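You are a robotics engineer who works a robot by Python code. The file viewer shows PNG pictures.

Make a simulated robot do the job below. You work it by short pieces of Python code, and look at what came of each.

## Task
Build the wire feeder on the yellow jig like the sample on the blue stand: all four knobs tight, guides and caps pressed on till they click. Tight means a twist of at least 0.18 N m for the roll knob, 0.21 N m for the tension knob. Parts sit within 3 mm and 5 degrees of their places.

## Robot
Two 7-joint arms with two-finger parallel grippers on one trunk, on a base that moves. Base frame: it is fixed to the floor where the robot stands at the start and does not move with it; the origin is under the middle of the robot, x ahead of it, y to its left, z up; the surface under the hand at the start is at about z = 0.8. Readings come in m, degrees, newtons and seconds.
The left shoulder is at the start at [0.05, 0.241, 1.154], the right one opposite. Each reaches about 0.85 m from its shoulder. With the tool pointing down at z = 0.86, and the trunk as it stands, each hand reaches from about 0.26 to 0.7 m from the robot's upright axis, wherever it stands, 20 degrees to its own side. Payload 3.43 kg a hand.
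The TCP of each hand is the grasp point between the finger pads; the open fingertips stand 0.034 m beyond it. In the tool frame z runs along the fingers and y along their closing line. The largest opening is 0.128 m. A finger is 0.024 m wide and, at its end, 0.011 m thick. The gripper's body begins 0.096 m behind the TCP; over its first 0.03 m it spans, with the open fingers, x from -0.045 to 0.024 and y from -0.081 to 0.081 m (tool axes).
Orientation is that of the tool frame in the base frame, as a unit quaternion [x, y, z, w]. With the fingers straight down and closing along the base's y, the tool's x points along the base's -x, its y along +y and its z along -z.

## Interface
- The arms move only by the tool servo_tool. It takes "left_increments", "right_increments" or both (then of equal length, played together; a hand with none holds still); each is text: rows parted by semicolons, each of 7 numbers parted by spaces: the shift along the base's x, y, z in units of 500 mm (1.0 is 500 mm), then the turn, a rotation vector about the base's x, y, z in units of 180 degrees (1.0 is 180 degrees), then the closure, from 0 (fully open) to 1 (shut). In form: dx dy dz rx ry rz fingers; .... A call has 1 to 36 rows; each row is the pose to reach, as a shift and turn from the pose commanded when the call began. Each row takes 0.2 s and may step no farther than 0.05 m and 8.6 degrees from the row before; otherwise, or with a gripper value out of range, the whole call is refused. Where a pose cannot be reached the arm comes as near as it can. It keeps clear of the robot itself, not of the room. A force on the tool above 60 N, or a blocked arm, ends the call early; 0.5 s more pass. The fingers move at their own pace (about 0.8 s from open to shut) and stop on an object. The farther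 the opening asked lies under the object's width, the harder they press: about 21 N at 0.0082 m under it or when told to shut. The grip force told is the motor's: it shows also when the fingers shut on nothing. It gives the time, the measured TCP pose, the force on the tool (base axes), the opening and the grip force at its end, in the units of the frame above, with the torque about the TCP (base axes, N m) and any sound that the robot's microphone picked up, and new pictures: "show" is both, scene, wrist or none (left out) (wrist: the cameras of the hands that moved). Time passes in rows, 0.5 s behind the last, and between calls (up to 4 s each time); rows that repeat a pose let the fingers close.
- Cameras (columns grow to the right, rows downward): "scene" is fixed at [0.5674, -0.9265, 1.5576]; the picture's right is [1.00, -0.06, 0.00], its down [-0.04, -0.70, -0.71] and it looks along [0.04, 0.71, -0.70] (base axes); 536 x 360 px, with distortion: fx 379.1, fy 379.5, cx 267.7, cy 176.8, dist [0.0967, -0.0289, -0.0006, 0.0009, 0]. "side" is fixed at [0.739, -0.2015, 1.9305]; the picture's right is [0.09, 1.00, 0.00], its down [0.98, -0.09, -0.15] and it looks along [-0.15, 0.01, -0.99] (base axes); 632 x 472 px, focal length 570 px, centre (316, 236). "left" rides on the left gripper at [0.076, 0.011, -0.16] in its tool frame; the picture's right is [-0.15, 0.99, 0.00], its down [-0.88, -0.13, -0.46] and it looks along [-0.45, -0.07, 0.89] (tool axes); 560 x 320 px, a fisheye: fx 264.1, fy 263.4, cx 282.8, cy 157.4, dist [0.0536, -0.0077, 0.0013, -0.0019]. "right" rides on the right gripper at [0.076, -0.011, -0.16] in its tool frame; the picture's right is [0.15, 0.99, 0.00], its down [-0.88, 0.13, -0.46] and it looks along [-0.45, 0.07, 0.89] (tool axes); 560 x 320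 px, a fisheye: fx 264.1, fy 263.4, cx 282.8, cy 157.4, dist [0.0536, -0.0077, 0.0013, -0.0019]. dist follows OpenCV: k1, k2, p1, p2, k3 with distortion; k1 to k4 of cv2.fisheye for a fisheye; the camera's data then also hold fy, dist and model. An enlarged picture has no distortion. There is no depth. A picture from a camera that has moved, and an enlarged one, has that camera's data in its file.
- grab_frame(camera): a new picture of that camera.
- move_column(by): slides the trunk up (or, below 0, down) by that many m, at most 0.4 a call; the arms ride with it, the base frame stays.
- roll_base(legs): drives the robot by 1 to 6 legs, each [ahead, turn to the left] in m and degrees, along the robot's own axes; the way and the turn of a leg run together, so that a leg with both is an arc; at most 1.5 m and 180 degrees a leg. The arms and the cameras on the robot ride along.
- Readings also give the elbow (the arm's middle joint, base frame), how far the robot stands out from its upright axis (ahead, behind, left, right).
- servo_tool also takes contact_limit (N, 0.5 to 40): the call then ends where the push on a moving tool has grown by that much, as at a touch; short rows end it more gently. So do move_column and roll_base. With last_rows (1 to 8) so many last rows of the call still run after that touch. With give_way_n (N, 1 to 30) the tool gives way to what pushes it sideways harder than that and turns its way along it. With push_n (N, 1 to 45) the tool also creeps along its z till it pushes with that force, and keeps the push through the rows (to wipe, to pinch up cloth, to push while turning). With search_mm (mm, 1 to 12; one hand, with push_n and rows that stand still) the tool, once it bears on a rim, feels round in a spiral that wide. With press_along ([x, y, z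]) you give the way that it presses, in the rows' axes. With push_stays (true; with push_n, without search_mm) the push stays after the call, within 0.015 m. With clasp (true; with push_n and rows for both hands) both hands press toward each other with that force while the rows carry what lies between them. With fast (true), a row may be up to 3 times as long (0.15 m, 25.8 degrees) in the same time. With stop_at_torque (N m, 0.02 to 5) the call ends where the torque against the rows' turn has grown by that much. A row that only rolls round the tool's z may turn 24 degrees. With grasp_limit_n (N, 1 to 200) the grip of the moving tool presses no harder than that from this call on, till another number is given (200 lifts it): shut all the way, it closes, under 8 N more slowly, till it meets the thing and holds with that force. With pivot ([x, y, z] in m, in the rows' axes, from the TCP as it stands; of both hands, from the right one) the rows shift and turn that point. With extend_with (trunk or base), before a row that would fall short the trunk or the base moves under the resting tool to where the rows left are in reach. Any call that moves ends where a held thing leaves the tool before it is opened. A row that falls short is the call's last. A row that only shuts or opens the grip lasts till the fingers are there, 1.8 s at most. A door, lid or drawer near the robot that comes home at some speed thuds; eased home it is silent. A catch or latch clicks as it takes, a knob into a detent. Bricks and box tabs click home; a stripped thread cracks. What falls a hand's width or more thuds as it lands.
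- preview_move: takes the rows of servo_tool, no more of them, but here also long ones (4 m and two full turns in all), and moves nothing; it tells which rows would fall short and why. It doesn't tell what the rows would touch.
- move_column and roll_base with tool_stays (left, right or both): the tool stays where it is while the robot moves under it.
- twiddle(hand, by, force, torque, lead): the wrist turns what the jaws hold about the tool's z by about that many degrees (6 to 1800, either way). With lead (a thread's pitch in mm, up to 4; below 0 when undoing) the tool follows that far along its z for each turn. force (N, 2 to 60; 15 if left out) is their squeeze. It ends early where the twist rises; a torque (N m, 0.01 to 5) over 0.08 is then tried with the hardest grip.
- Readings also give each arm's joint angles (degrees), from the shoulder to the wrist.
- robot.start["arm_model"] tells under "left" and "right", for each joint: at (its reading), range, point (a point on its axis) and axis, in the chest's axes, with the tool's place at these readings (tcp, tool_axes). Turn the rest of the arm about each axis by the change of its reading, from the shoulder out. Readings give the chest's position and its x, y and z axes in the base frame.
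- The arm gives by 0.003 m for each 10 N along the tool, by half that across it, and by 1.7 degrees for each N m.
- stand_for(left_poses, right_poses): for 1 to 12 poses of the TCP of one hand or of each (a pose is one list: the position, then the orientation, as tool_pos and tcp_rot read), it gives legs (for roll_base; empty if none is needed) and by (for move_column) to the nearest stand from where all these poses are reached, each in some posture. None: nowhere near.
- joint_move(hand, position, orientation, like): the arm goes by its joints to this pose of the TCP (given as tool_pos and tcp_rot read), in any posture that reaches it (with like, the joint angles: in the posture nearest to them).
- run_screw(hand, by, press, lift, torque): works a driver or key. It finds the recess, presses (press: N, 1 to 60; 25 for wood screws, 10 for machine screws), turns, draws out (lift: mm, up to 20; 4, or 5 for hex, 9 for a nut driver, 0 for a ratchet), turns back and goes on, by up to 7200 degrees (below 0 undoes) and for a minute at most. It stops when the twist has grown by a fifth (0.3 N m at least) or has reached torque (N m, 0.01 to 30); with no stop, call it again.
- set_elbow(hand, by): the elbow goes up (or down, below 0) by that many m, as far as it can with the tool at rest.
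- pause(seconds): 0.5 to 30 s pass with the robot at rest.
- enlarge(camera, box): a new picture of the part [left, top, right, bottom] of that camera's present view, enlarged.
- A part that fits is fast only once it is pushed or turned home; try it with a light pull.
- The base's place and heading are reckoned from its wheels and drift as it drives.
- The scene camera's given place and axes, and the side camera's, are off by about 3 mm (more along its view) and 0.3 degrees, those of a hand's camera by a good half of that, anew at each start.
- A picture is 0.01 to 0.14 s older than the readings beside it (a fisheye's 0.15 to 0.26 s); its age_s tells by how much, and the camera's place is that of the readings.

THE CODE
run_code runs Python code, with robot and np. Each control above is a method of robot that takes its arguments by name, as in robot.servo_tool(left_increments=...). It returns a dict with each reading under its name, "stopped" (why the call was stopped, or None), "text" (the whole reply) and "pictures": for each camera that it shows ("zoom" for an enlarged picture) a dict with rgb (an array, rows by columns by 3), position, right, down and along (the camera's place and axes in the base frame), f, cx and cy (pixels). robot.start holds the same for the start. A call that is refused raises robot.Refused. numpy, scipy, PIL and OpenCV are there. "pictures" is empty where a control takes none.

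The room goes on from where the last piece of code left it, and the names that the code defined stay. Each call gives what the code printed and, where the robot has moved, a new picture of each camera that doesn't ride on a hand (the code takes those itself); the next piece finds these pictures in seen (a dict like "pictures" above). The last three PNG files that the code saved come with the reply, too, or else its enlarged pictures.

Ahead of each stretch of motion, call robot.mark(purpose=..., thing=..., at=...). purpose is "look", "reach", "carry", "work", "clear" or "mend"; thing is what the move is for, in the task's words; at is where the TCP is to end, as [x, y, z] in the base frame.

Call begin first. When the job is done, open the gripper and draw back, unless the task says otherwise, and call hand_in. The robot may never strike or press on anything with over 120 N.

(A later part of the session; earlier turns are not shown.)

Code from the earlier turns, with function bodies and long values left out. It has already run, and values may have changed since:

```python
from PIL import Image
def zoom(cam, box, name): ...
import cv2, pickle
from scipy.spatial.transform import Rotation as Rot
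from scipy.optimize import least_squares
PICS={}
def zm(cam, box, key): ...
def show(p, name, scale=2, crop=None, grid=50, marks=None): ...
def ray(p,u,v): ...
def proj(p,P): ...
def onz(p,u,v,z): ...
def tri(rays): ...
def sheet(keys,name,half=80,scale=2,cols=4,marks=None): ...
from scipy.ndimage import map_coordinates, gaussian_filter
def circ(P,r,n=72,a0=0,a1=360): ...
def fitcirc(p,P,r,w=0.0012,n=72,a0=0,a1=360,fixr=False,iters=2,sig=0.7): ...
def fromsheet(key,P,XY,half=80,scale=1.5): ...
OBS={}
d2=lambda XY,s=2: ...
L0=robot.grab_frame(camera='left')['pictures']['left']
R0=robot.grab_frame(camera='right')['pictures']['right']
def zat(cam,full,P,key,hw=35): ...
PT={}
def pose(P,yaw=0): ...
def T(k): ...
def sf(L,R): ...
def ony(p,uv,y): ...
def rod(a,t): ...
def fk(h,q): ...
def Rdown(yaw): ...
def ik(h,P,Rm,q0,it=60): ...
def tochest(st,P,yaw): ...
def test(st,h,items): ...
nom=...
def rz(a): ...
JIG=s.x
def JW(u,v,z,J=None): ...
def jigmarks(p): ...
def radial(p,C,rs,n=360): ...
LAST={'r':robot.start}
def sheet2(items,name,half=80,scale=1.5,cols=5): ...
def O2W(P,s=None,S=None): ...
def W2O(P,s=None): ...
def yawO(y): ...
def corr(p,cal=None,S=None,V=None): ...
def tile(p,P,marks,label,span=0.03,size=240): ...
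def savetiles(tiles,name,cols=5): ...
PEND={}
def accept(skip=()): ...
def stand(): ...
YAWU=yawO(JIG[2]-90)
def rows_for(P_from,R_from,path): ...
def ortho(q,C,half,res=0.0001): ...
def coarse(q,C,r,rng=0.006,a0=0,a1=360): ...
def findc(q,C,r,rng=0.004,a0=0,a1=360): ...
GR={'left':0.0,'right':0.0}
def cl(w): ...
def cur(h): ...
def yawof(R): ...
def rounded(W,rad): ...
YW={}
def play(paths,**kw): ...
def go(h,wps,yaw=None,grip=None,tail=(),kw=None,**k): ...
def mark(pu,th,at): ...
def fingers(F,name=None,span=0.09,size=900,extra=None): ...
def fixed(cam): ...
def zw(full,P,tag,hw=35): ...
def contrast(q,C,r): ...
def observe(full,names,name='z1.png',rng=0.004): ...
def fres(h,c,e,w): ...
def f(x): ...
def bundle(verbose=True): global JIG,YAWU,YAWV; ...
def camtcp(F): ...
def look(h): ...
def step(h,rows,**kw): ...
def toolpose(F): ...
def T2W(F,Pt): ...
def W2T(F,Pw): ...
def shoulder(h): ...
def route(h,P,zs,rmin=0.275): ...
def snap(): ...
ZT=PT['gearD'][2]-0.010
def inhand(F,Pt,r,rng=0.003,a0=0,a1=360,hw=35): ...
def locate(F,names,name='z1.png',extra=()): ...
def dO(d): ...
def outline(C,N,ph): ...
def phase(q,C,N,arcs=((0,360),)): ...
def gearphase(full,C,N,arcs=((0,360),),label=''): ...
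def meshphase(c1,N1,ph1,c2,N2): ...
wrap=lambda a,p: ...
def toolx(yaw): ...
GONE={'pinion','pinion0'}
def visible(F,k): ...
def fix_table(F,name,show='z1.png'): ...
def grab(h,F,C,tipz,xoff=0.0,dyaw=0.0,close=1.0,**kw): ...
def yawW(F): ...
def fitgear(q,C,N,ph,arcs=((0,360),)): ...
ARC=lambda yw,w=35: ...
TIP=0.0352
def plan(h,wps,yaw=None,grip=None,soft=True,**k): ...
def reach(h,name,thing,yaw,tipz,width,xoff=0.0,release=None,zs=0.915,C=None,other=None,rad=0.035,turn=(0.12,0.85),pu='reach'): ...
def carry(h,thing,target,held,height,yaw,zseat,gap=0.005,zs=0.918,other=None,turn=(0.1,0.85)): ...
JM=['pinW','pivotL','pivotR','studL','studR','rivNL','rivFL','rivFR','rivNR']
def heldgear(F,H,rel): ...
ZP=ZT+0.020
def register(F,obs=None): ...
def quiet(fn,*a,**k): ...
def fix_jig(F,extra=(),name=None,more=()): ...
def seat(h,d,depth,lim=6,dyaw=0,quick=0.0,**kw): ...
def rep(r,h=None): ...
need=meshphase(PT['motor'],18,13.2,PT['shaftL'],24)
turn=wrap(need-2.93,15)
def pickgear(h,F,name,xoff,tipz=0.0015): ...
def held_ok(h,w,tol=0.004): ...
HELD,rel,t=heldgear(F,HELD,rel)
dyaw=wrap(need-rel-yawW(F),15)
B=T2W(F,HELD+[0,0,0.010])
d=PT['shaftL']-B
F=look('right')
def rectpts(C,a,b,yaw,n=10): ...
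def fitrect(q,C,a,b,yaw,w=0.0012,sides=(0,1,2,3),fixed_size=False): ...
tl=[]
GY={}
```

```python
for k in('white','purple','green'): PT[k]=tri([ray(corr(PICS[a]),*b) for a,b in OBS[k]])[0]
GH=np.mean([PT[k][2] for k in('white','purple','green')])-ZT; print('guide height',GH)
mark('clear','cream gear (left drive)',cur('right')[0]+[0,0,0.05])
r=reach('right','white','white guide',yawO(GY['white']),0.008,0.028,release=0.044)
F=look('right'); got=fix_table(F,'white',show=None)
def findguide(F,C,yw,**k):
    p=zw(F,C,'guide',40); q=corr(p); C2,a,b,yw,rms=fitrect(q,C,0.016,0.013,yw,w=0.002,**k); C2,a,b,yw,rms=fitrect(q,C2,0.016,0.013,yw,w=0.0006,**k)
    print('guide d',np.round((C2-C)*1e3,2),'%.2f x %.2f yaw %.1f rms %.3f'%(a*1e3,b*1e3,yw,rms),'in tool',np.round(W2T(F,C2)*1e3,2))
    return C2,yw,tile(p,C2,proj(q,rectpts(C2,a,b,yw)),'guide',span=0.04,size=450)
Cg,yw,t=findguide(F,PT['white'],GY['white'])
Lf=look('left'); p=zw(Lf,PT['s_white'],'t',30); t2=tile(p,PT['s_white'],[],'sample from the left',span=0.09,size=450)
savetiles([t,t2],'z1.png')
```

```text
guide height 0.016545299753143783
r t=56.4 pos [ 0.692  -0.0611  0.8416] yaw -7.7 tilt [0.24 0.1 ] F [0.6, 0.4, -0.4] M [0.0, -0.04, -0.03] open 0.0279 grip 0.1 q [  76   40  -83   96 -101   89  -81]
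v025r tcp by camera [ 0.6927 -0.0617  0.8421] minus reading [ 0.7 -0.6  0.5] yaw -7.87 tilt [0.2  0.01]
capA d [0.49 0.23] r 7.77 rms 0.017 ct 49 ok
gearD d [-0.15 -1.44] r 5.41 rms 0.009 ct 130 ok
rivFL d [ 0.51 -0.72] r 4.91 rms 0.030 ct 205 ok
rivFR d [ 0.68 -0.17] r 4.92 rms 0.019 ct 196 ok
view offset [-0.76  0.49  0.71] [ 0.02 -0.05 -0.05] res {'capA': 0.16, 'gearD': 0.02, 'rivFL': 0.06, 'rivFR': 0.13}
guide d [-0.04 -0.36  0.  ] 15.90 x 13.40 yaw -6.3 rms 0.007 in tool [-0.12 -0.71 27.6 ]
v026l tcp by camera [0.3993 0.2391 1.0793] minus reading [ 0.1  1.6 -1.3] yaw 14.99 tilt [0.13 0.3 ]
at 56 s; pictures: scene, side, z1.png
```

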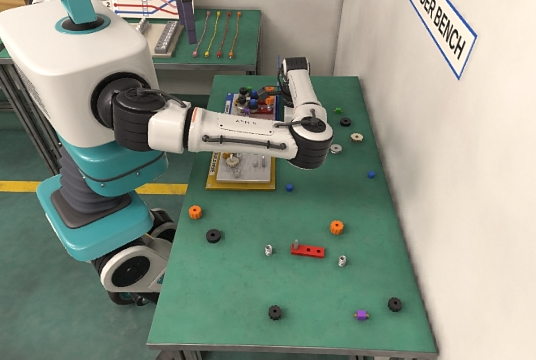

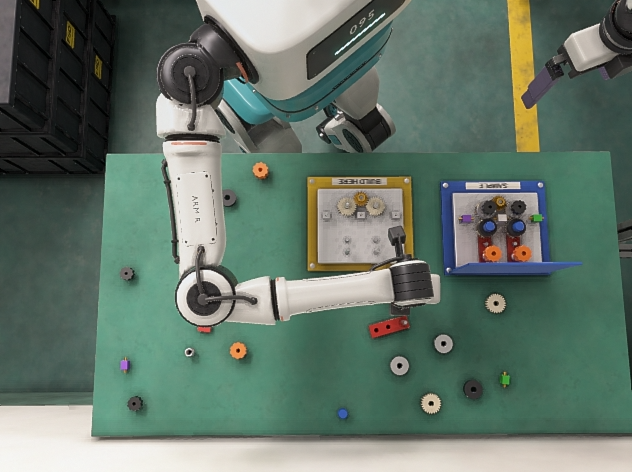

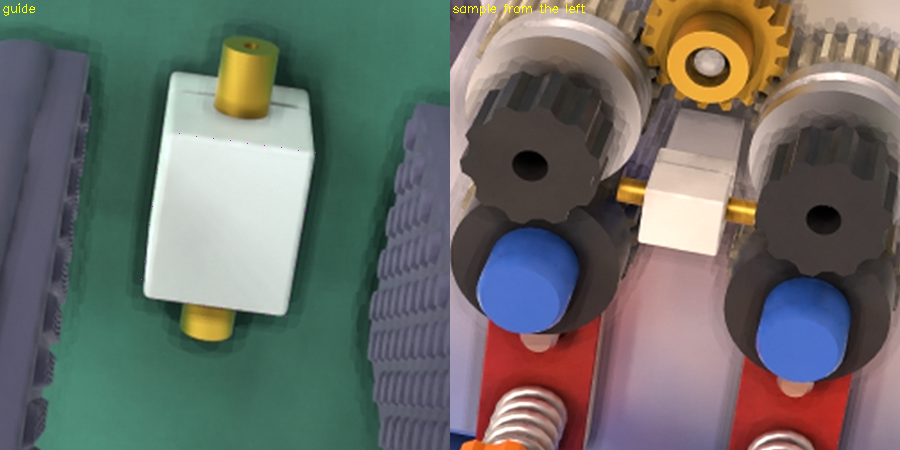

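```python
HELD=grab('right',F,Cg,0.006); GONE.add('white'); held_ok('right',0.012)
F=look('right'); print('hand z by picture',toolpose(F)[0][2],'wanted',ZT+0.006+TIP)
Cg,yw,t=findguide(F,T2W(F,HELD),yawW(F)); HELD=W2T(F,Cg)
ZB=ZT+0.038
r=carry('right','white guide',PT['pinW'],HELD,GH,YAWU,ZB,gap=0.004,zs=0.922,turn=(0.15,0.8))
F=look('right'); fix_jig(F)
Cg,yw,t2=findguide(F,T2W(F,HELD),yawW(F)); HELD=W2T(F,Cg); savetiles([t,t2],'z1.png')
B=T2W(F,HELD+[0,0,GH]); d=PT['pinW']-B; dyaw=wrap(JIG[2]-90-yw,180); print('to go',d*1e3,'turn',dyaw); fingers(F,'z2.png',span=0.08,size=600)
```

```text
last step [ 0.15 -0.7  -2.8 ]
r t=57.3 pos [ 0.6918 -0.061   0.8395] yaw -7.7 tilt [0.24 0.1 ] F [-0.1, -0.3, 0.1] M [0.01, 0.0, 0.01] open 0.0126 grip 20.5 q [  75   40  -83   96 -102   88  -81]
v027r tcp by camera [ 0.6918 -0.0641  0.8386] minus reading [-0.  -3.1 -0.9] yaw -7.75 tilt [0.17 0.03]
hand z by picture 0.8386233816236326 wanted 0.8400461762030976
guide d [1.09 0.35 0.  ] 16.00 x 12.40 yaw -6.0 rms 0.021 in tool [-1.04  0.47 24.8 ]
r t=63.6 pos [ 0.5374 -0.0962  0.8871] yaw -95.9 tilt [0. 0.] F [-0.3, 0.7, 0.1] M [-0.03, -0.02, -0.01] open 0.0126 grip 21.2 q [ 77  40 -81 128 -98  96  38]
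v028r tcp by camera [ 0.5363 -0.0975  0.8846] minus reading [-1.1 -1.3 -2.5] yaw -95.96 tilt [-0.2  -0.15]
dropped pinW 5.3
view offset [0.51 0.75 1.68] [ 0.05 -0.08 -0.11] res {'pivotL': 0.04, 'studL': 0.03, 'studR': 0.03, 'rivFL': 0.04}
guide d [-0.16 -0.11  0.  ] 15.65 x 12.25 yaw -94.3 rms 0.037 in tool [-1.16  0.32 24.8 ]
to go [-1.2158  0.0429 -4.0564] turn -0.4886887491620371
at 64 s; pictures: scene, side, z1.png, z2.png
```

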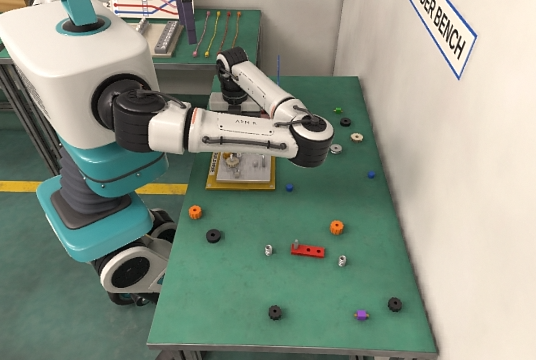

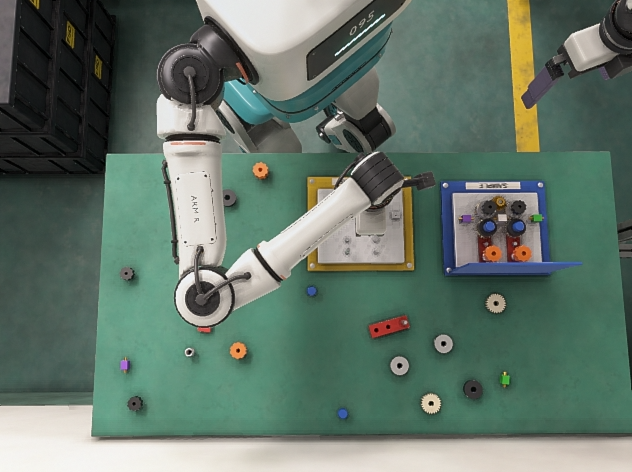

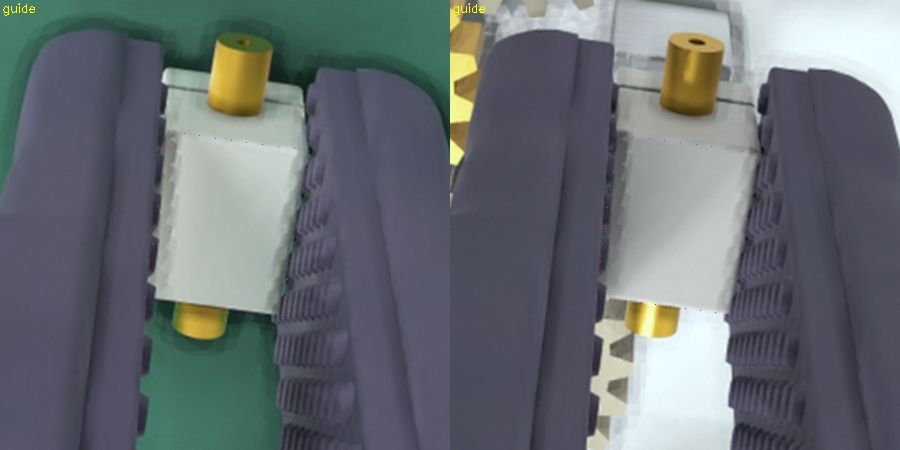

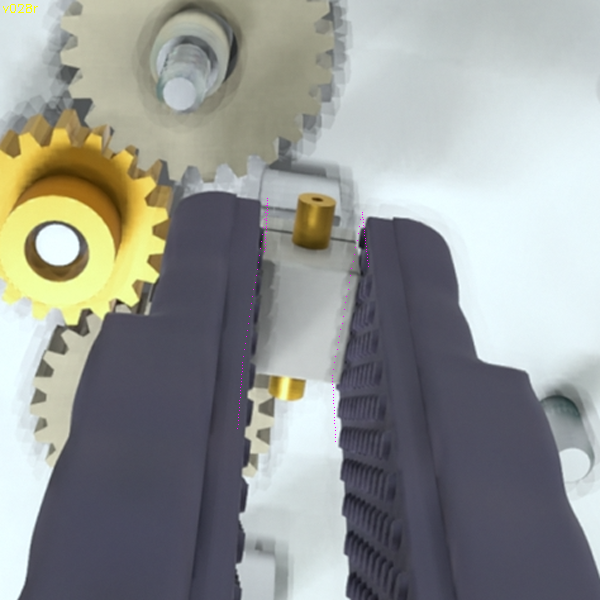

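```python
def onray(F,H,z):
    o=W2T(F,corr(F)['position']); return o+(H-o)*(z-o[2])/(H[2]-o[2])
HELD=onray(F,HELD,0.0237); HELD[1]=0; print(HELD*1e3)
B=T2W(F,HELD+[0,0,GH]); d=PT['pinW']-B; print('to go',d*1e3,'to seat',(B[2]-ZB)*1e3)
r=seat('right',dO(d),B[2]-ZB+0.002,lim=5)
F=look('right'); fix_jig(F); print('underside above block',(T2W(F,HELD+[0,0,GH])-[PT['pinW'][0],PT['pinW'][1],ZB])*1e3); fingers(F,'z2.png',span=0.05,size=600)
```

```text
[-0.705  0.    23.7  ]
to go [-0.9393 -0.4448 -5.1595] to seat 9.123417363142373
r t=65.2 pos [ 0.5352 -0.0964  0.8775] yaw -95.9 tilt [ 0.08 -0.09] F [-0.7, -0.8, -0.6] M [-0.06, -0.02, 0.01] open 0.0126 grip 21.1 q [ 76  40 -82 128 -99  96  38]
  | heard: snap
  | stopped in row 4 (right hand): the force on the tool changed by as much as was asked; the commanded pose now lies on the row's line, as far along as the tool got
sank 9.6 of 11.1 mm
v029r tcp by camera [ 0.5342 -0.0977  0.8759] minus reading [-1.  -1.3 -1.6] yaw -96.04 tilt [-0.04 -0.06]
dropped pinW 6.08
view offset [ 1.6   0.15 -0.08] [-0.05 -0.01 -0.02] res {'pivotL': 0.03, 'studL': 0.04, 'studR': 0.03, 'rivFL': 0.04}
underside above block [ 0.0129 -0.6744 -1.2284]
at 65 s; pictures: scene, side, z2.png
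```

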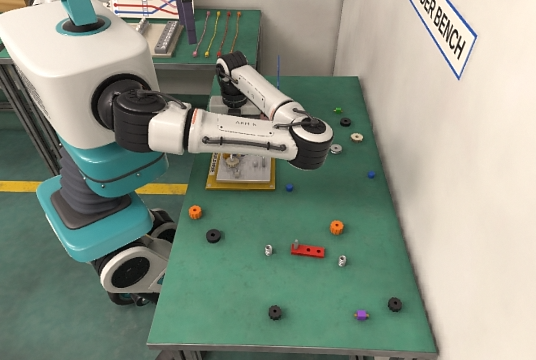

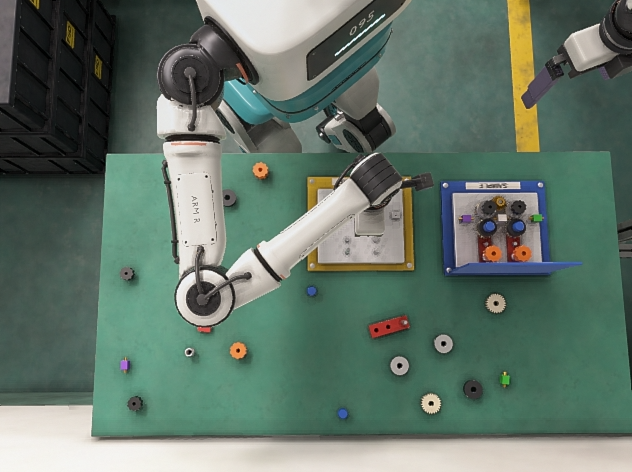

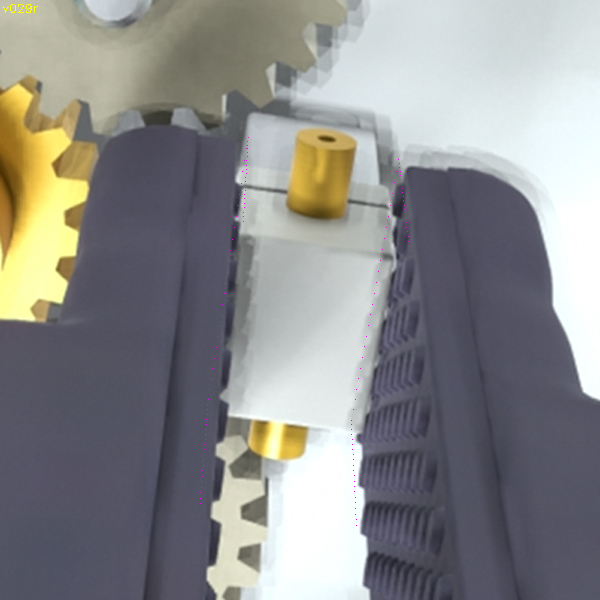

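```python
def pull(h,thing):
    P=cur(h)[0]; mark('work',thing,P)
    r=step(h,[(0,0,0.0005*i,0,None) for i in range(1,5)],contact_limit=2.5); return r
r=pull('right','white guide')
F=look('right'); fix_jig(F); print('underside above block',(T2W(F,HELD+[0,0,GH])-[PT['pinW'][0],PT['pinW'][1],ZB])*1e3); fingers(F,'z2.png',span=0.05,size=600)
```

```text
r t=66.4 pos [ 0.5352 -0.0964  0.8775] yaw -95.9 tilt [0. 0.] F [-1.7, -0.1, -0.4] M [-0.07, 0.0, 0.04] open 0.0126 grip 21.0 q [ 76  40 -82 128 -99  96  38]
  | stopped in row 4 (right hand): the force on the tool changed by as much as was asked; the commanded pose now lies on the row's line, as far along as the tool got
v030r tcp by camera [ 0.5342 -0.0977  0.8758] minus reading [-1.  -1.3 -1.7] yaw -96.04 tilt [-0.04 -0.03]
dropped pinW 6.08
view offset [1.58 0.15 0.01] [-0.04 -0.02 -0.02] res {'pivotL': 0.03, 'studL': 0.04, 'studR': 0.03, 'rivFL': 0.03}
underside above block [ 0.0003 -0.651  -1.189 ]
at 66 s; pictures: scene, side, z2.png
```

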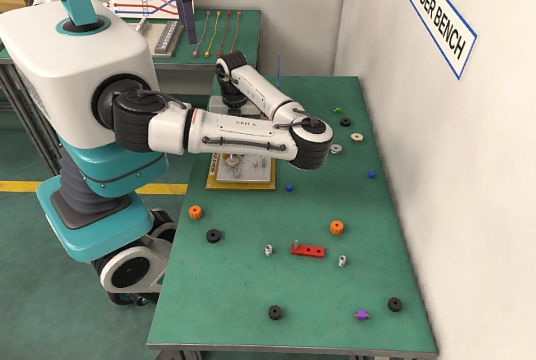

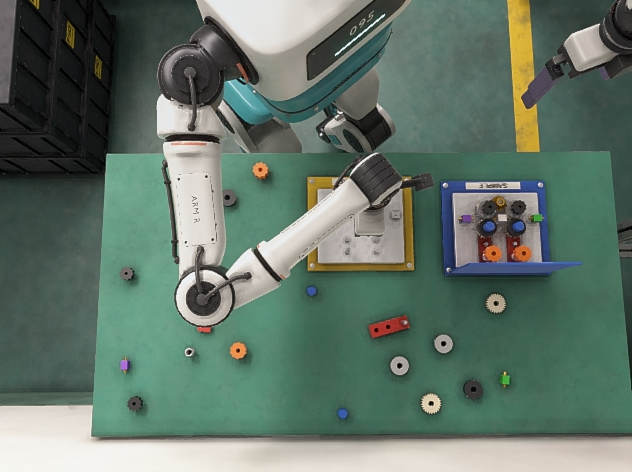

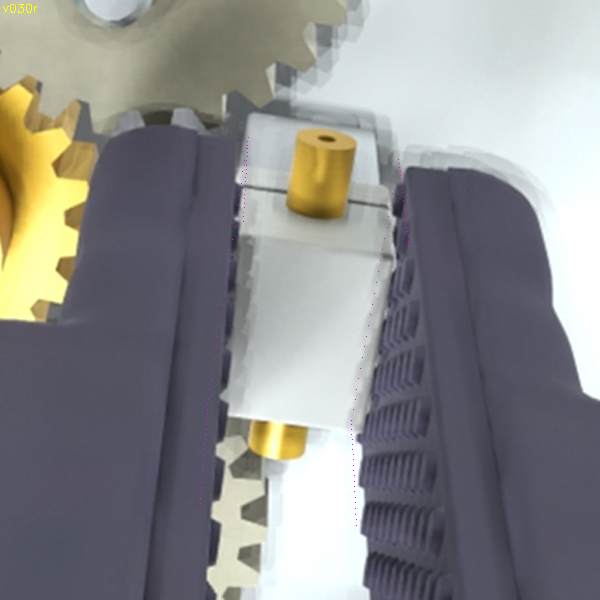

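```python
JM.remove('pinW'); mark('clear','white guide',cur('right')[0]+[0,0,0.04])
quiet(observe,fixed('side'),['grollA','grollB'],None); print('still there:',list(PEND))
r=reach('right','grollA','feed roll (right)',YAWU,0.005,0.050,xoff=0.0035,release=0.019)
F=look('right'); got=fix_table(F,'grollA'); fingers(F,'z2.png',span=0.07,size=500)
print('roll height',PT['grollA'][2]-ZT,PT['brollA'][2]-ZT,'knobs',PT['bknobA'][2]-ZT,PT['oknobA'][2]-ZT,'cap',PT['capA'][2]-ZT,'arm',PT['armA_mid'][2]-ZT,PT['armA_tip'][2]-ZT,'spring',PT['springA'][2]-ZT)
print({k:round((PT[k][2]-ZT)*1e3,1) for k in PT if k.startswith('s_')})
SF=fixed('side'); C0=JW(0,0,ZB+GH); p=zw(SF,C0,'jig',45); q=corr(p); C,a,b,yw,rms=fitrect(q,C0,0.016,0.013,JIG[2]-90); print((C-C0)*1e3,a,b,yw-(JIG[2]-90))
Image.fromarray(tile(p,C0,proj(q,rectpts(C,a,b,yw)),'jig',span=0.12,size=600)).save('z3.png')
```

```text
still there: ['grollA', 'grollB']
r t=70.8 pos [ 0.833  -0.0626  0.8375] yaw -96.2 tilt [-0.16  0.01] F [-0.2, -0.3, 0.2] M [0.01, 0.01, 0.02] open 0.0498 grip 0.0 q [  77   32  -80   60 -101   88  -22]
v031r tcp by camera [ 0.8313 -0.0623  0.8366] minus reading [-1.7  0.3 -0.9] yaw -96.33 tilt [-0.13  0.03]
grollA d [-1.13  0.29] r 17.11 rms 0.012 ct 231 ok
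gearC d [-1.7  -0.08] r 5.42 rms 0.010 ct 226 ok
rivFL d [ 0.25 -0.12] r 4.89 rms 0.010 ct 131 ok
view offset [1.12 0.22 1.36] [-0.   -0.   -0.02] res {'grollA': 0.02, 'gearC': 0.0, 'rivFL': 0.01}
roll height 0.011858834728421308 0.01135202252277534 knobs 0.019885074356784993 0.02375701441178879 cap 0.01282180670700217 arm 0.009744520295389303 0.039497247106380695 spring 0.022877572044691208
{'s_bknobR': np.float64(72.6), 's_bknobL': np.float64(72.5), 's_capR': np.float64(64.5), 's_capL': np.float64(64.4), 's_oknobR': np.float64(78.6), 's_oknobL': np.float64(78.6), 's_pinion': np.float64(49.3), 's_purple': np.float64(54.7), 's_white': np.float64(55.0), 's_green': np.float64(54.5)}
[-0.1217 -0.2936  0.    ] 0.016559212028464346 0.012802063877215343 0.010639820409053868
at 71 s; pictures: scene, side, z1.png, z2.png, z3.png
```

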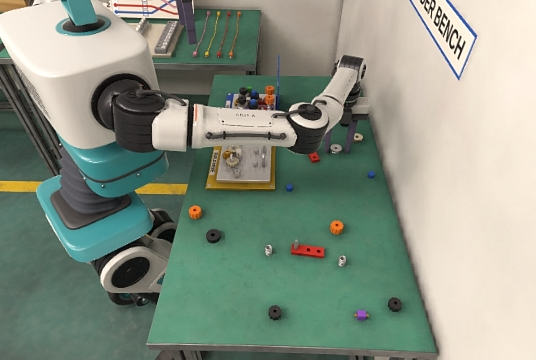

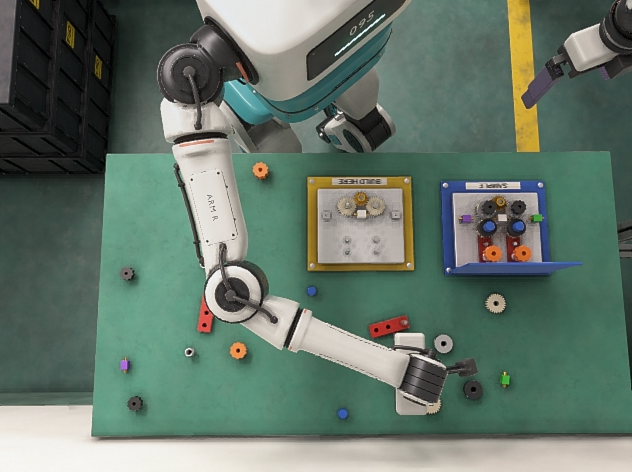

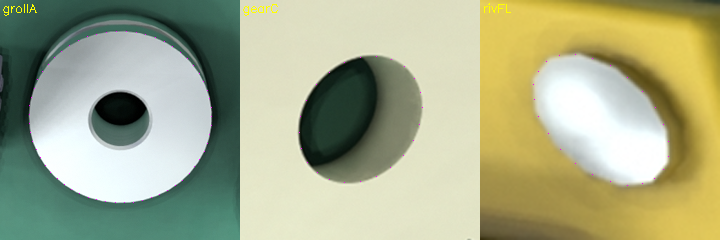

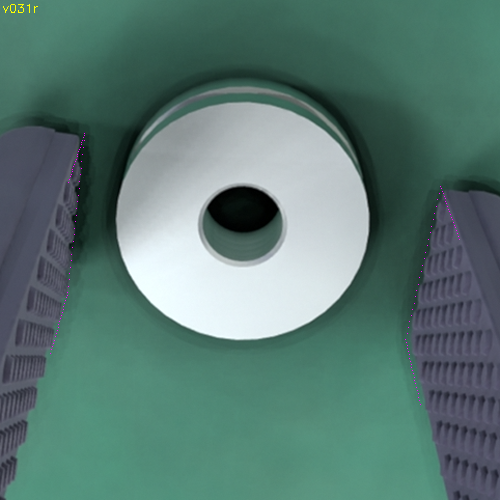

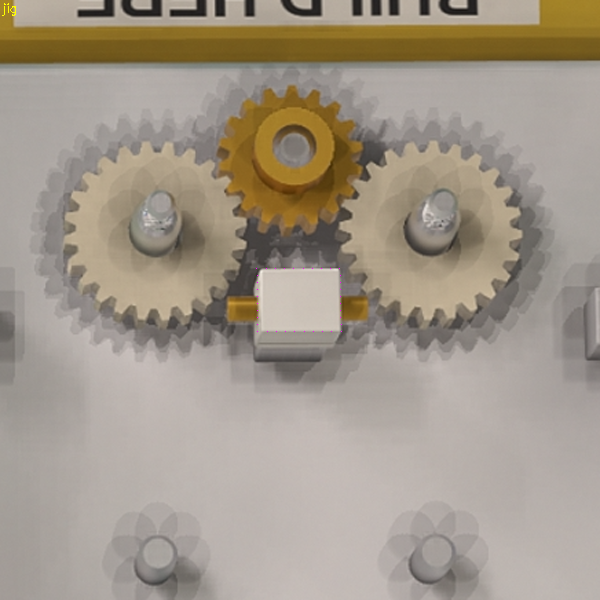

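```python
def heldroll(F,H,r0=0.01715):
    C=T2W(F,H); p=zw(F,C,'roll',45); q=corr(p); yw=yawW(F); C=coarse(q,C,r0,0.003)
    for w in(0.0007,0.0004):
        pts=np.vstack([fitcirc(q,C,r0,w=w,n=30,a0=a,a1=b,fixr=True,iters=1)[3] for a,b in ARC(yw,50)])
        s=least_squares(lambda x:(np.hypot(pts[:,0]-x[0],pts[:,1]-x[1])-x[2])*1e3,[C[0],C[1],r0],loss='cauchy',f_scale=0.05,x_scale=1e-3); C[:2]=s.x[:2]
    Cs=q['position']+(C-q['position'])*r0/s.x[2]
    print('roll in hand',np.round(W2T(F,C)*1e3,2),'by size',np.round(W2T(F,Cs)*1e3,2),'rms %.3f'%np.median(np.abs(s.fun)))
    Cm=Cs if abs(Cs[2]-C[2])<0.003 else C
    return W2T(F,Cm),tile(p,C,proj(q,circ(C,s.x[2],72)),'roll',span=0.044,size=450)
def seenat(got,k): return onz(corr(PICS[got[k][0]]),*got[k][1],PT[k][2])
RHT=0.0118
HELD=grab('right',F,seenat(got,'grollA'),0.0022,xoff=0.0035); GONE.add('grollA'); held_ok('right',0.032)
F=look('right'); HELD,t=heldroll(F,HELD)
r=carry('right','feed roll (right)',PT['shaftR'],HELD,RHT,YAWU,ZP+0.020); held_ok('right',0.032)
F=look('right'); fix_jig(F); HELD,t2=heldroll(F,HELD); savetiles([t,t2],'z1.png')
B=T2W(F,HELD+[0,0,RHT]); d=PT['shaftR']-B; print('to go',d*1e3)
```

```text
last step [-1.81  1.22 -1.76]
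r t=72.1 pos [ 0.83   -0.0592  0.8357] yaw -96.2 tilt [-0.08  0.09] F [0.2, 0.0, 0.1] M [-0.02, -0.01, 0.01] open 0.0336 grip 20.7 q [  77   32  -80   61 -101   88  -21]
v032r tcp by camera [ 0.8291 -0.059   0.8365] minus reading [-0.9  0.2  0.8] yaw -96.35 tilt [-0.    0.08]
roll in hand [ 2.92 -0.   25.54] by size [ 3.1  -0.03 25.08] rms 0.014
r t=75.9 pos [ 0.5138 -0.1287  0.9056] yaw -95.7 tilt [-0.18 -0.32] F [0.3, -0.2, -0.7] M [-0.04, 0.02, 0.03] open 0.0336 grip 21.0 q [ 78  43 -79 136 -94  99  43]
v033r tcp by camera [ 0.5124 -0.128   0.9035] minus reading [-1.4  0.7 -2.1] yaw -95.85 tilt [-0.2  -0.34]
view offset [1.06 0.11 1.44] [-0.   -0.02 -0.06] res {'pivotL': 0.01, 'pivotR': 0.04, 'studL': 0.04, 'studR': 0.04}
roll in hand [ 3.13 -0.06 25.08] by size [ 3.26 -0.09 24.75] rms 0.019
to go [ 1.3075  1.1032 -5.9883]
at 76 s; pictures: scene, side, z1.png
```

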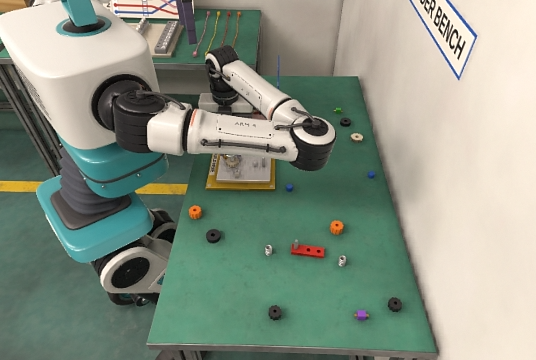

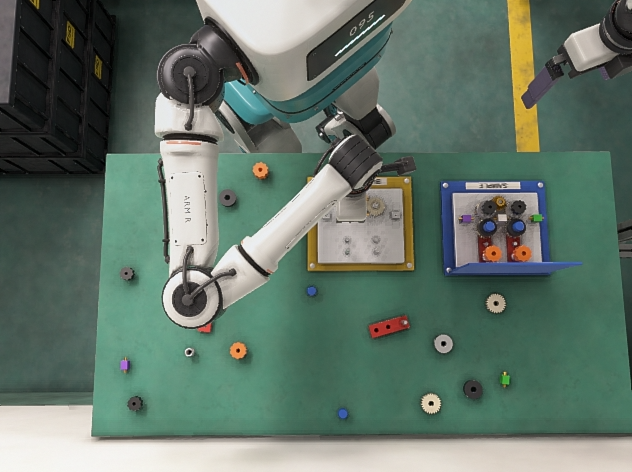

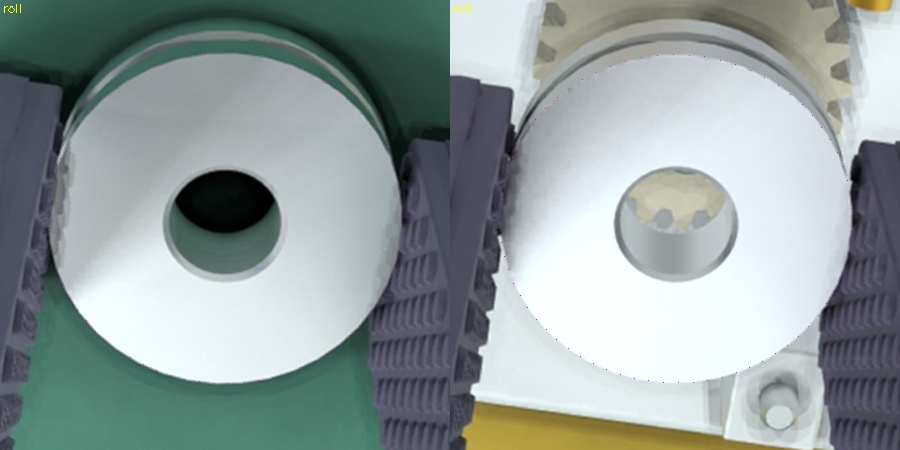

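```python
def down(h,target,H,height,zseat,F,lim=5,dyaw=0,tol=0.002,over=0.0025):
    B=T2W(F,H+[0,0,height]); d=target-B
    r=seat(h,dO(d),B[2]-zseat+over,lim=lim,dyaw=dyaw)
    F=look(h); fix_jig(F); e=T2W(F,H+[0,0,height])-[target[0],target[1],zseat]; print('underside from its seat',np.round(e*1e3,2))
    return F,abs(e[2])<tol and np.linalg.norm(e[:2])<0.002
F,ok=down('right',PT['shaftR'],HELD,RHT,ZP+0.020,F); fingers(F,'z3.png',span=0.07,size=500)
if ok:
    mark('clear','feed roll (right)',cur('right')[0]+[0,0,0.04])
    r=reach('right','grollB','feed roll (left)',YAWU,0.005,0.050,xoff=-0.0035,release=0.040)
    F=look('right'); got=fix_table(F,'grollB',show=None); fingers(F,'z2.png',span=0.07,size=500)
```

```text
r t=78.2 pos [ 0.516  -0.1264  0.8765] yaw -95.7 tilt [-0.01 -0.16] F [-1.1, -0.8, -0.2] M [-0.01, 0.01, -0.02] open 0.0336 grip 21.2 q [  74   43  -82  135 -100   96   42]
  | stopped in row 8 (right hand): the force on the tool changed by as much as was asked; the commanded pose now lies on the row's line, as far along as the tool got
sank 29.1 of 32.0 mm
v034r tcp by camera [ 0.5144 -0.1271  0.877 ] minus reading [-1.6 -0.7  0.5] yaw -95.77 tilt [-0.21 -0.32]
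view offset [ 1.01  0.4  -1.13] [ 0.02 -0.01 -0.09] res {'pivotL': 0.06, 'pivotR': 0.04, 'studL': 0.01, 'studR': 0.01}
underside from its seat [0.52 0.17 0.46]
r t=83.0 pos [0.798  0.0356 0.8388] yaw -96.2 tilt [0.01 0.16] F [-0.2, 0.0, -0.7] M [-0.02, -0.03, 0.01] open 0.0497 grip 0.1 q [  80   15  -81   45 -102   87  -19]
v035r tcp by camera [0.7977 0.0344 0.8396] minus reading [-0.3 -1.2  0.8] yaw -96.24 tilt [-0.01  0.06]
grollB d [-0.8  -0.84] r 17.22 rms 0.012 ct 242 ok
gearC d [-0.82 -0.74] r 5.44 rms 0.010 ct 208 ok
brollB d [-0.69 -0.85] r 17.22 rms 0.012 ct 28 ok
view offset [ 0.65  0.85 -0.09] [-0.02 -0.03  0.02] res {'grollB': 0.04, 'gearC': 0.06, 'brollB': 0.05}
at 83 s; pictures: scene, side, z3.png, z2.png
```

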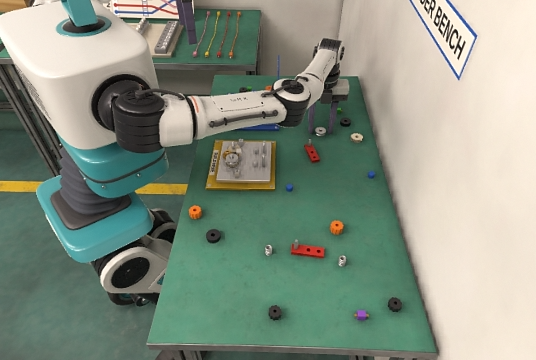

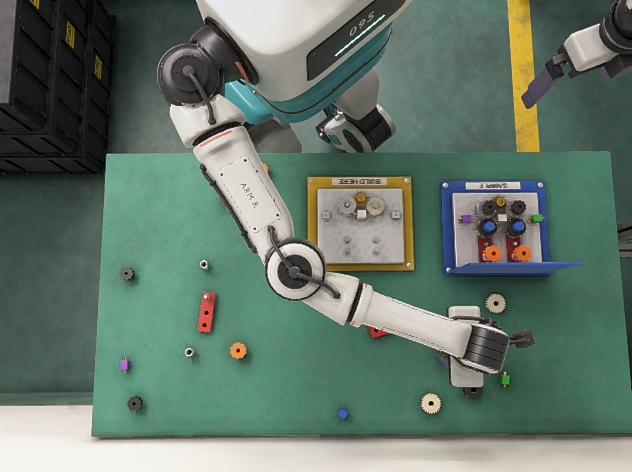

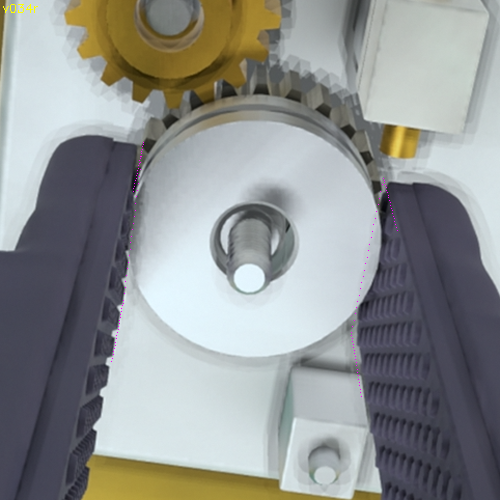

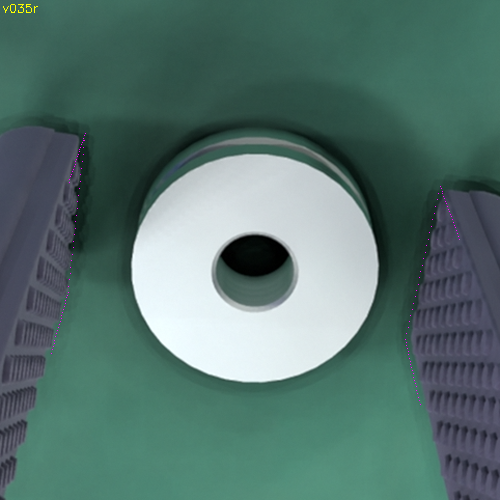

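```python
HELD=grab('right',F,seenat(got,'grollB'),0.0022,xoff=-0.0035); GONE.add('grollB'); held_ok('right',0.032)
F=look('right'); HELD,t=heldroll(F,HELD)
r=carry('right','feed roll (left)',PT['shaftL'],HELD,RHT,YAWU,ZP+0.020); held_ok('right',0.032)
F=look('right'); fix_jig(F); HELD,t2=heldroll(F,HELD)
d=PT['shaftL']-T2W(F,HELD+[0,0,RHT]); print('to go',d*1e3); assert np.linalg.norm(d[:2])<0.004
F,ok=down('right',PT['shaftL'],HELD,RHT,ZP+0.020,F); fingers(F,'z3.png',span=0.07,size=500)
# thread pitch and knob shape
tl=[]
for key in('v012r_studL','v034r_tips'):
    p=PICS[key]; q=corr(p); k='studL' if 'stud' in key else 'shaftR'; rr=0.004 if k=='studL' else 0.003
    e=q['position']-PT[k]; a0=np.arctan2(e[1],e[0]); zz=np.arange(0,0.016,0.00004); aa=a0+np.radians(np.linspace(-70,70,160))
    pts=np.array([[PT[k][0]+rr*np.cos(a),PT[k][1]+rr*np.sin(a),PT[k][2]-z] for z in zz for a in aa]); uv=proj(q,pts).astype(np.float32).reshape(len(zz),len(aa),2)
    im=cv2.remap(p['rgb'],uv[...,0],uv[...,1],cv2.INTER_CUBIC); g=im[50:260,70:90].mean((1,2)); g=g-gaussian_filter(g,20)
    ps=np.arange(0.5,3.0,0.01); sp=[abs((g*np.exp(2j*np.pi*zz[50:260]*1e3/pp)).sum()) for pp in ps]; print(k,'pitch',ps[np.argmax(sp)])
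    im[::25,:6]=(255,0,255); tl.append(im)
savetiles(tl,'z1.png')
```

```text
last step [ 1.03  0.79 -3.32]
r t=84.0 pos [0.7987 0.0363 0.8365] yaw -96.2 tilt [0.01 0.16] F [0.7, 1.2, 0.3] M [0.02, -0.01, -0.01] open 0.0335 grip 20.5 q [  79   14  -81   44 -102   87  -20]
v036r tcp by camera [0.799  0.0365 0.8355] minus reading [ 0.3  0.2 -1. ] yaw -96.26 tilt [0.04 0.12]
roll in hand [-3.47  0.07 25.49] by size [-2.95 -0.01 24.28] rms 0.016
r t=87.5 pos [ 0.5221 -0.0659  0.903 ] yaw -95.7 tilt [-0.17 -0.15] F [-0.1, -0.1, -0.6] M [0.01, 0.0, 0.0] open 0.0335 grip 21.5 q [ 78  32 -78 124 -96 100  41]
v037r tcp by camera [ 0.5218 -0.0658  0.9032] minus reading [-0.3  0.1  0.2] yaw -95.77 tilt [-0.13 -0.2 ]
view offset [ 0.39  0.15 -0.02] [-0.03  0.02 -0.07] res {'pivotL': 0.03, 'studL': 0.08, 'rivNL': 0.03, 'rivFL': 0.06}
roll in hand [-2.92 -0.02 24.28] by size [-2.79 -0.04 23.98] rms 0.019
to go [-0.9422  0.5562 -5.1281]
r t=89.8 pos [ 0.522  -0.0642  0.8762] yaw -95.7 tilt [-0.08 -0.08] F [-0.2, -0.3, 1.7] M [0.0, 0.01, -0.02] open 0.0335 grip 20.9 q [  75   32  -81  123 -100   98   40]
  | stopped in row 8 (right hand): the force on the tool changed by as much as was asked; the commanded pose now lies on the row's line, as far along as the tool got
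sank 26.8 of 31.1 mm
v038r tcp by camera [ 0.5213 -0.0655  0.8745] minus reading [-0.7 -1.3 -1.7] yaw -95.87 tilt [-0.05 -0.13]
view offset [0.33 0.96 0.63] [-0.05  0.11  0.03] res {'pivotL': 0.06, 'studL': 0.09, 'rivNL': 0.06, 'rivFL': 0.09}
underside from its seat [0.23 0.52 0.54]
studL pitch 1.2200000000000006
shaftR pitch 2.790000000000002
at 90 s; pictures: scene, side, z3.png, z1.png
```

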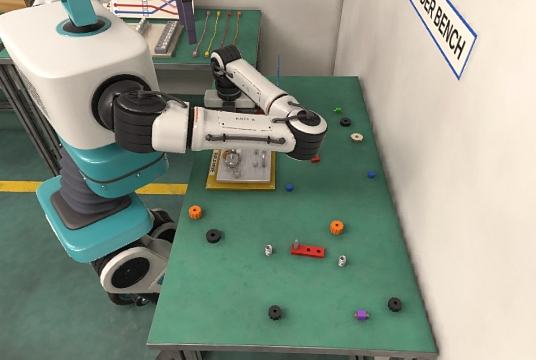

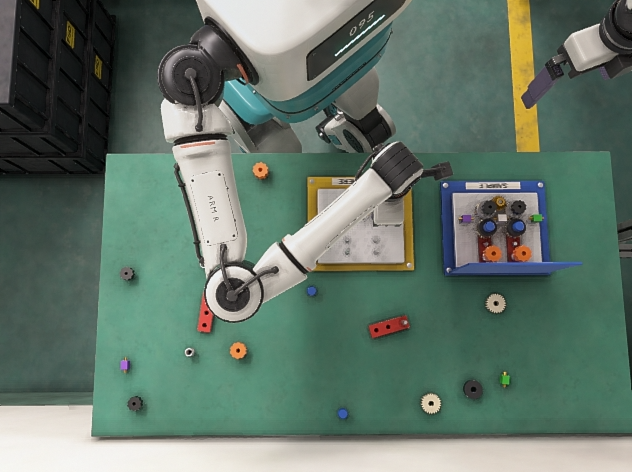

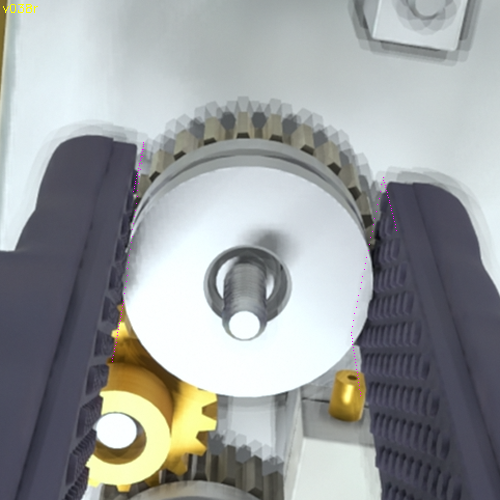

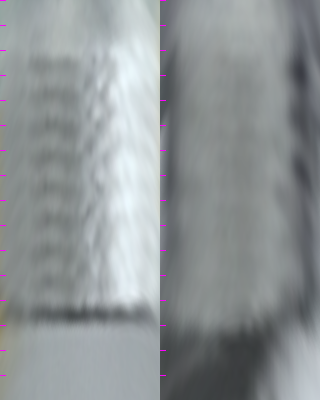

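```python
def _plan(h,wps,yaw=None,grip=None,n=None,v=0.044,rad=0.05,turn=(0.0,1.0),gwin=(0.0,0.7),nmin=2):
    P0_,R0_=cur(h); pts=rounded([P0_]+list(wps),rad); s=np.r_[0,np.cumsum(np.linalg.norm(np.diff(pts,axis=0),axis=1))]; L=s[-1]
    y0=yawof(R0_); dy=0 if yaw is None else yaw-(y0+360*round((YW.get(h,-50)-y0)/360))
    tl=Rot.from_matrix(Rdown(y0)@R0_.T).as_rotvec(); g0=GR[h]; g1=g0 if grip is None else grip
    def make(n):
        t=np.arange(n)+0.5; sp=np.minimum(1,np.minimum((t+0.2)/4.5,(n-t+0.2)/5.5)); u=np.cumsum(sp)/sp.sum(); out=[]
        for a in u:
            P=np.array([np.interp(a*L,s,pts[:,i]) for i in range(3)]); b=np.clip((a-turn[0])/(turn[1]-turn[0]),0,1)
            g=np.clip((a-gwin[0])/max(gwin[1]-gwin[0],1e-6),0,1)
            out.append((P,rz(dy*b)@Rot.from_rotvec(tl*b).as_matrix()@R0_,g0+(g1-g0)*g))
        return out
    for m in ([n] if n else range(nmin,34)):
        path=make(m); Ps=np.array([P0_]+[p[0] for p in path]); Rs=[R0_]+[p[1] for p in path]
        if np.linalg.norm(np.diff(Ps,axis=0),axis=1).max()<=v and max(np.degrees(Rot.from_matrix(b@a.T).magnitude()) for a,b in zip(Rs,Rs[1:]))<=8.4: break
    return path
def lobes(q,C,N=10,r0=0.0122,dr=0.0004):
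    im=radial(q,C,np.arange(r0-dr,r0+dr,0.0001)).mean(0); ref=radial(q,C,[r0*0.7]).mean(0)
    g=np.minimum(np.linalg.norm(im-ref,axis=1),25); z=(-(g-g.mean())*np.exp(1j*N*np.radians(np.arange(360)))).sum()
    return np.degrees(np.angle(z))/N%(360/N)
LB={k:lobes(corr(PICS['sd_'+k]),PT[k],10,0.0124 if k[0]=='b' else 0.0146) for k in('bknobA','bknobB','oknobA','oknobB')}; print(LB)
def lobeyaw(k,want):
    """hand yaw near want with a gap between two lobes on the closing line"""
    y=LB[k]+18-90; return yawO(want+wrap(y-want,36))
assert ok
mark('clear','feed roll (left)',cur('right')[0]+[0,0,0.04])
quiet(observe,fixed('side'),['bknobB','bknobA'],None); print('still there:',list(PEND))
yk=lobeyaw('bknobB',-40); print(yk)
r=reach('right','bknobB','roll knob (left)',yk,0.010,0.042,release=0.040)
F=look('right'); got=fix_table(F,'bknobB',show=None); fingers(F,'z2.png',span=0.06,size=500)
```

```text
{'bknobA': np.float64(5.828399283840289), 'bknobB': np.float64(30.277804241126717), 'oknobA': np.float64(25.129149840346155), 'oknobB': np.float64(28.228701510704347)}
still there: ['bknobB', 'bknobA']
-42.84451593335686
r t=95.3 pos [ 0.8446 -0.5662  0.8432] yaw -42.8 tilt [0. 0.] F [-0.3, -0.8, 0.1] M [-0.05, 0.01, -0.03] open 0.0419 grip 0.1 q [  63   93  -77   70  -83   77 -126]
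v039r tcp by camera [ 0.8441 -0.5664  0.8431] minus reading [-0.5 -0.2 -0.1] yaw -43.22 tilt [-0.03 -0.09]
bknobB d [-1.05 -0.61] r 3.35 rms 0.008 ct 71 ok
view offset [0.93 0.57 0.16] [ 0.01 -0.02  0.03] res {'bknobB': 0.01}
at 95 s; pictures: scene, side, z2.png
```

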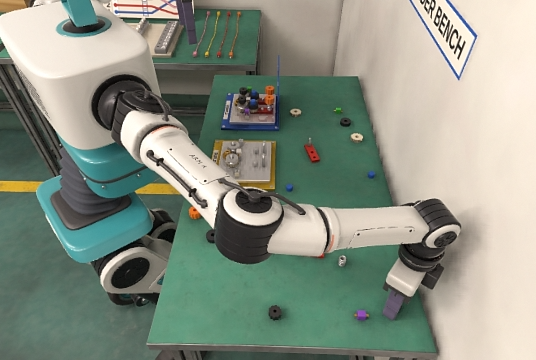

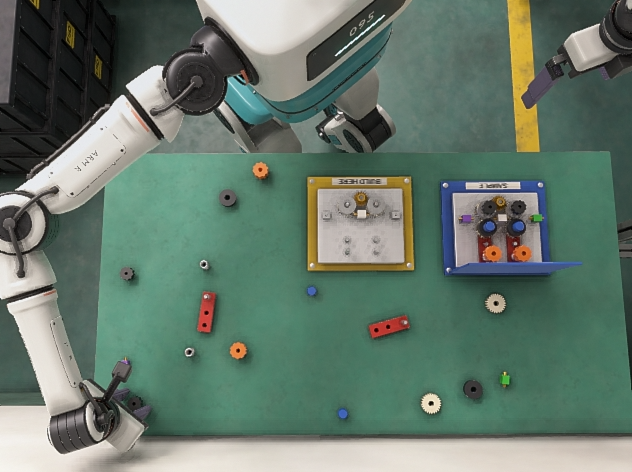

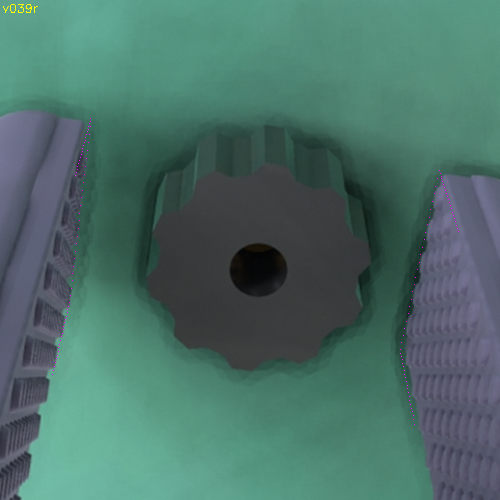

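```python
SF=corr(fixed('side')); a=onz(SF,5,406,0); b=onz(SF,88,405,0); print(a,b)
p=zm('side',[0,380,120,440],'t1'); show(p,'z1.png',1)
nW=np.array([np.cos(np.radians(-4.85)),np.sin(np.radians(-4.85)),0]); WALL=(a@nW+b@nW)/2
print('wall',WALL,'hand axis to wall',WALL-toolpose(F)[0]@nW,{k:round(WALL-PT[k]@nW,3) for k in('capB','gearC','brollB','green','purple')})
```

```text
[ 0.9034 -1.2346  0.    ] [ 0.9244 -0.9645  0.    ]
wall 1.003572898692338 hand axis to wall 0.10852529498385932 {'capB': np.float64(0.087), 'gearC': np.float64(0.105), 'brollB': np.float64(0.13), 'green': np.float64(0.149), 'purple': np.float64(0.179)}
at 95 s; pictures: z1.png
```

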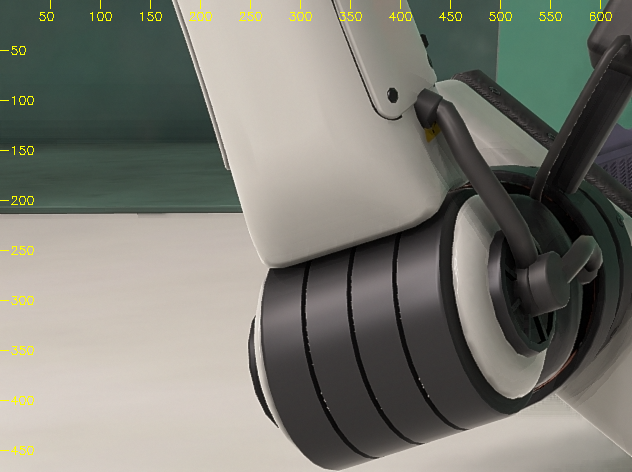

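```python
q=corr(PICS['t1']); o1,d1=ray(q,100,213); o2,d2_=ray(q,100,143)
R0['cam']='right';R0['st']=0;R0['view']='r0'; L0['cam']='left';L0['st']=0;L0['view']='l0'
show(R0,'z1.png',4,crop=(0,60,200,230),grid=20)
Fz=zm('right',[280,20,560,260],'t2'); Fz.update(st=1,view=F['view']); show(Fz,'z2.png',1.3)
for z in(0,0.1,0.2,0.3,0.4): print(z,(o1+d1*(z-o1[2])/d1[2])@nW,(o2+d2_*(z-o2[2])/d2_[2])@nW)
```

```text
0 1.003614647247859 0.9614431866792362
0.1 0.9906999990751363 0.9507130752433848
0.2 0.9777853509024136 0.9399829638075335
0.3 0.9648707027296911 0.9292528523716821
0.4 0.9519560545569683 0.9185227409358306
at 95 s; pictures: z1.png, z2.png
```

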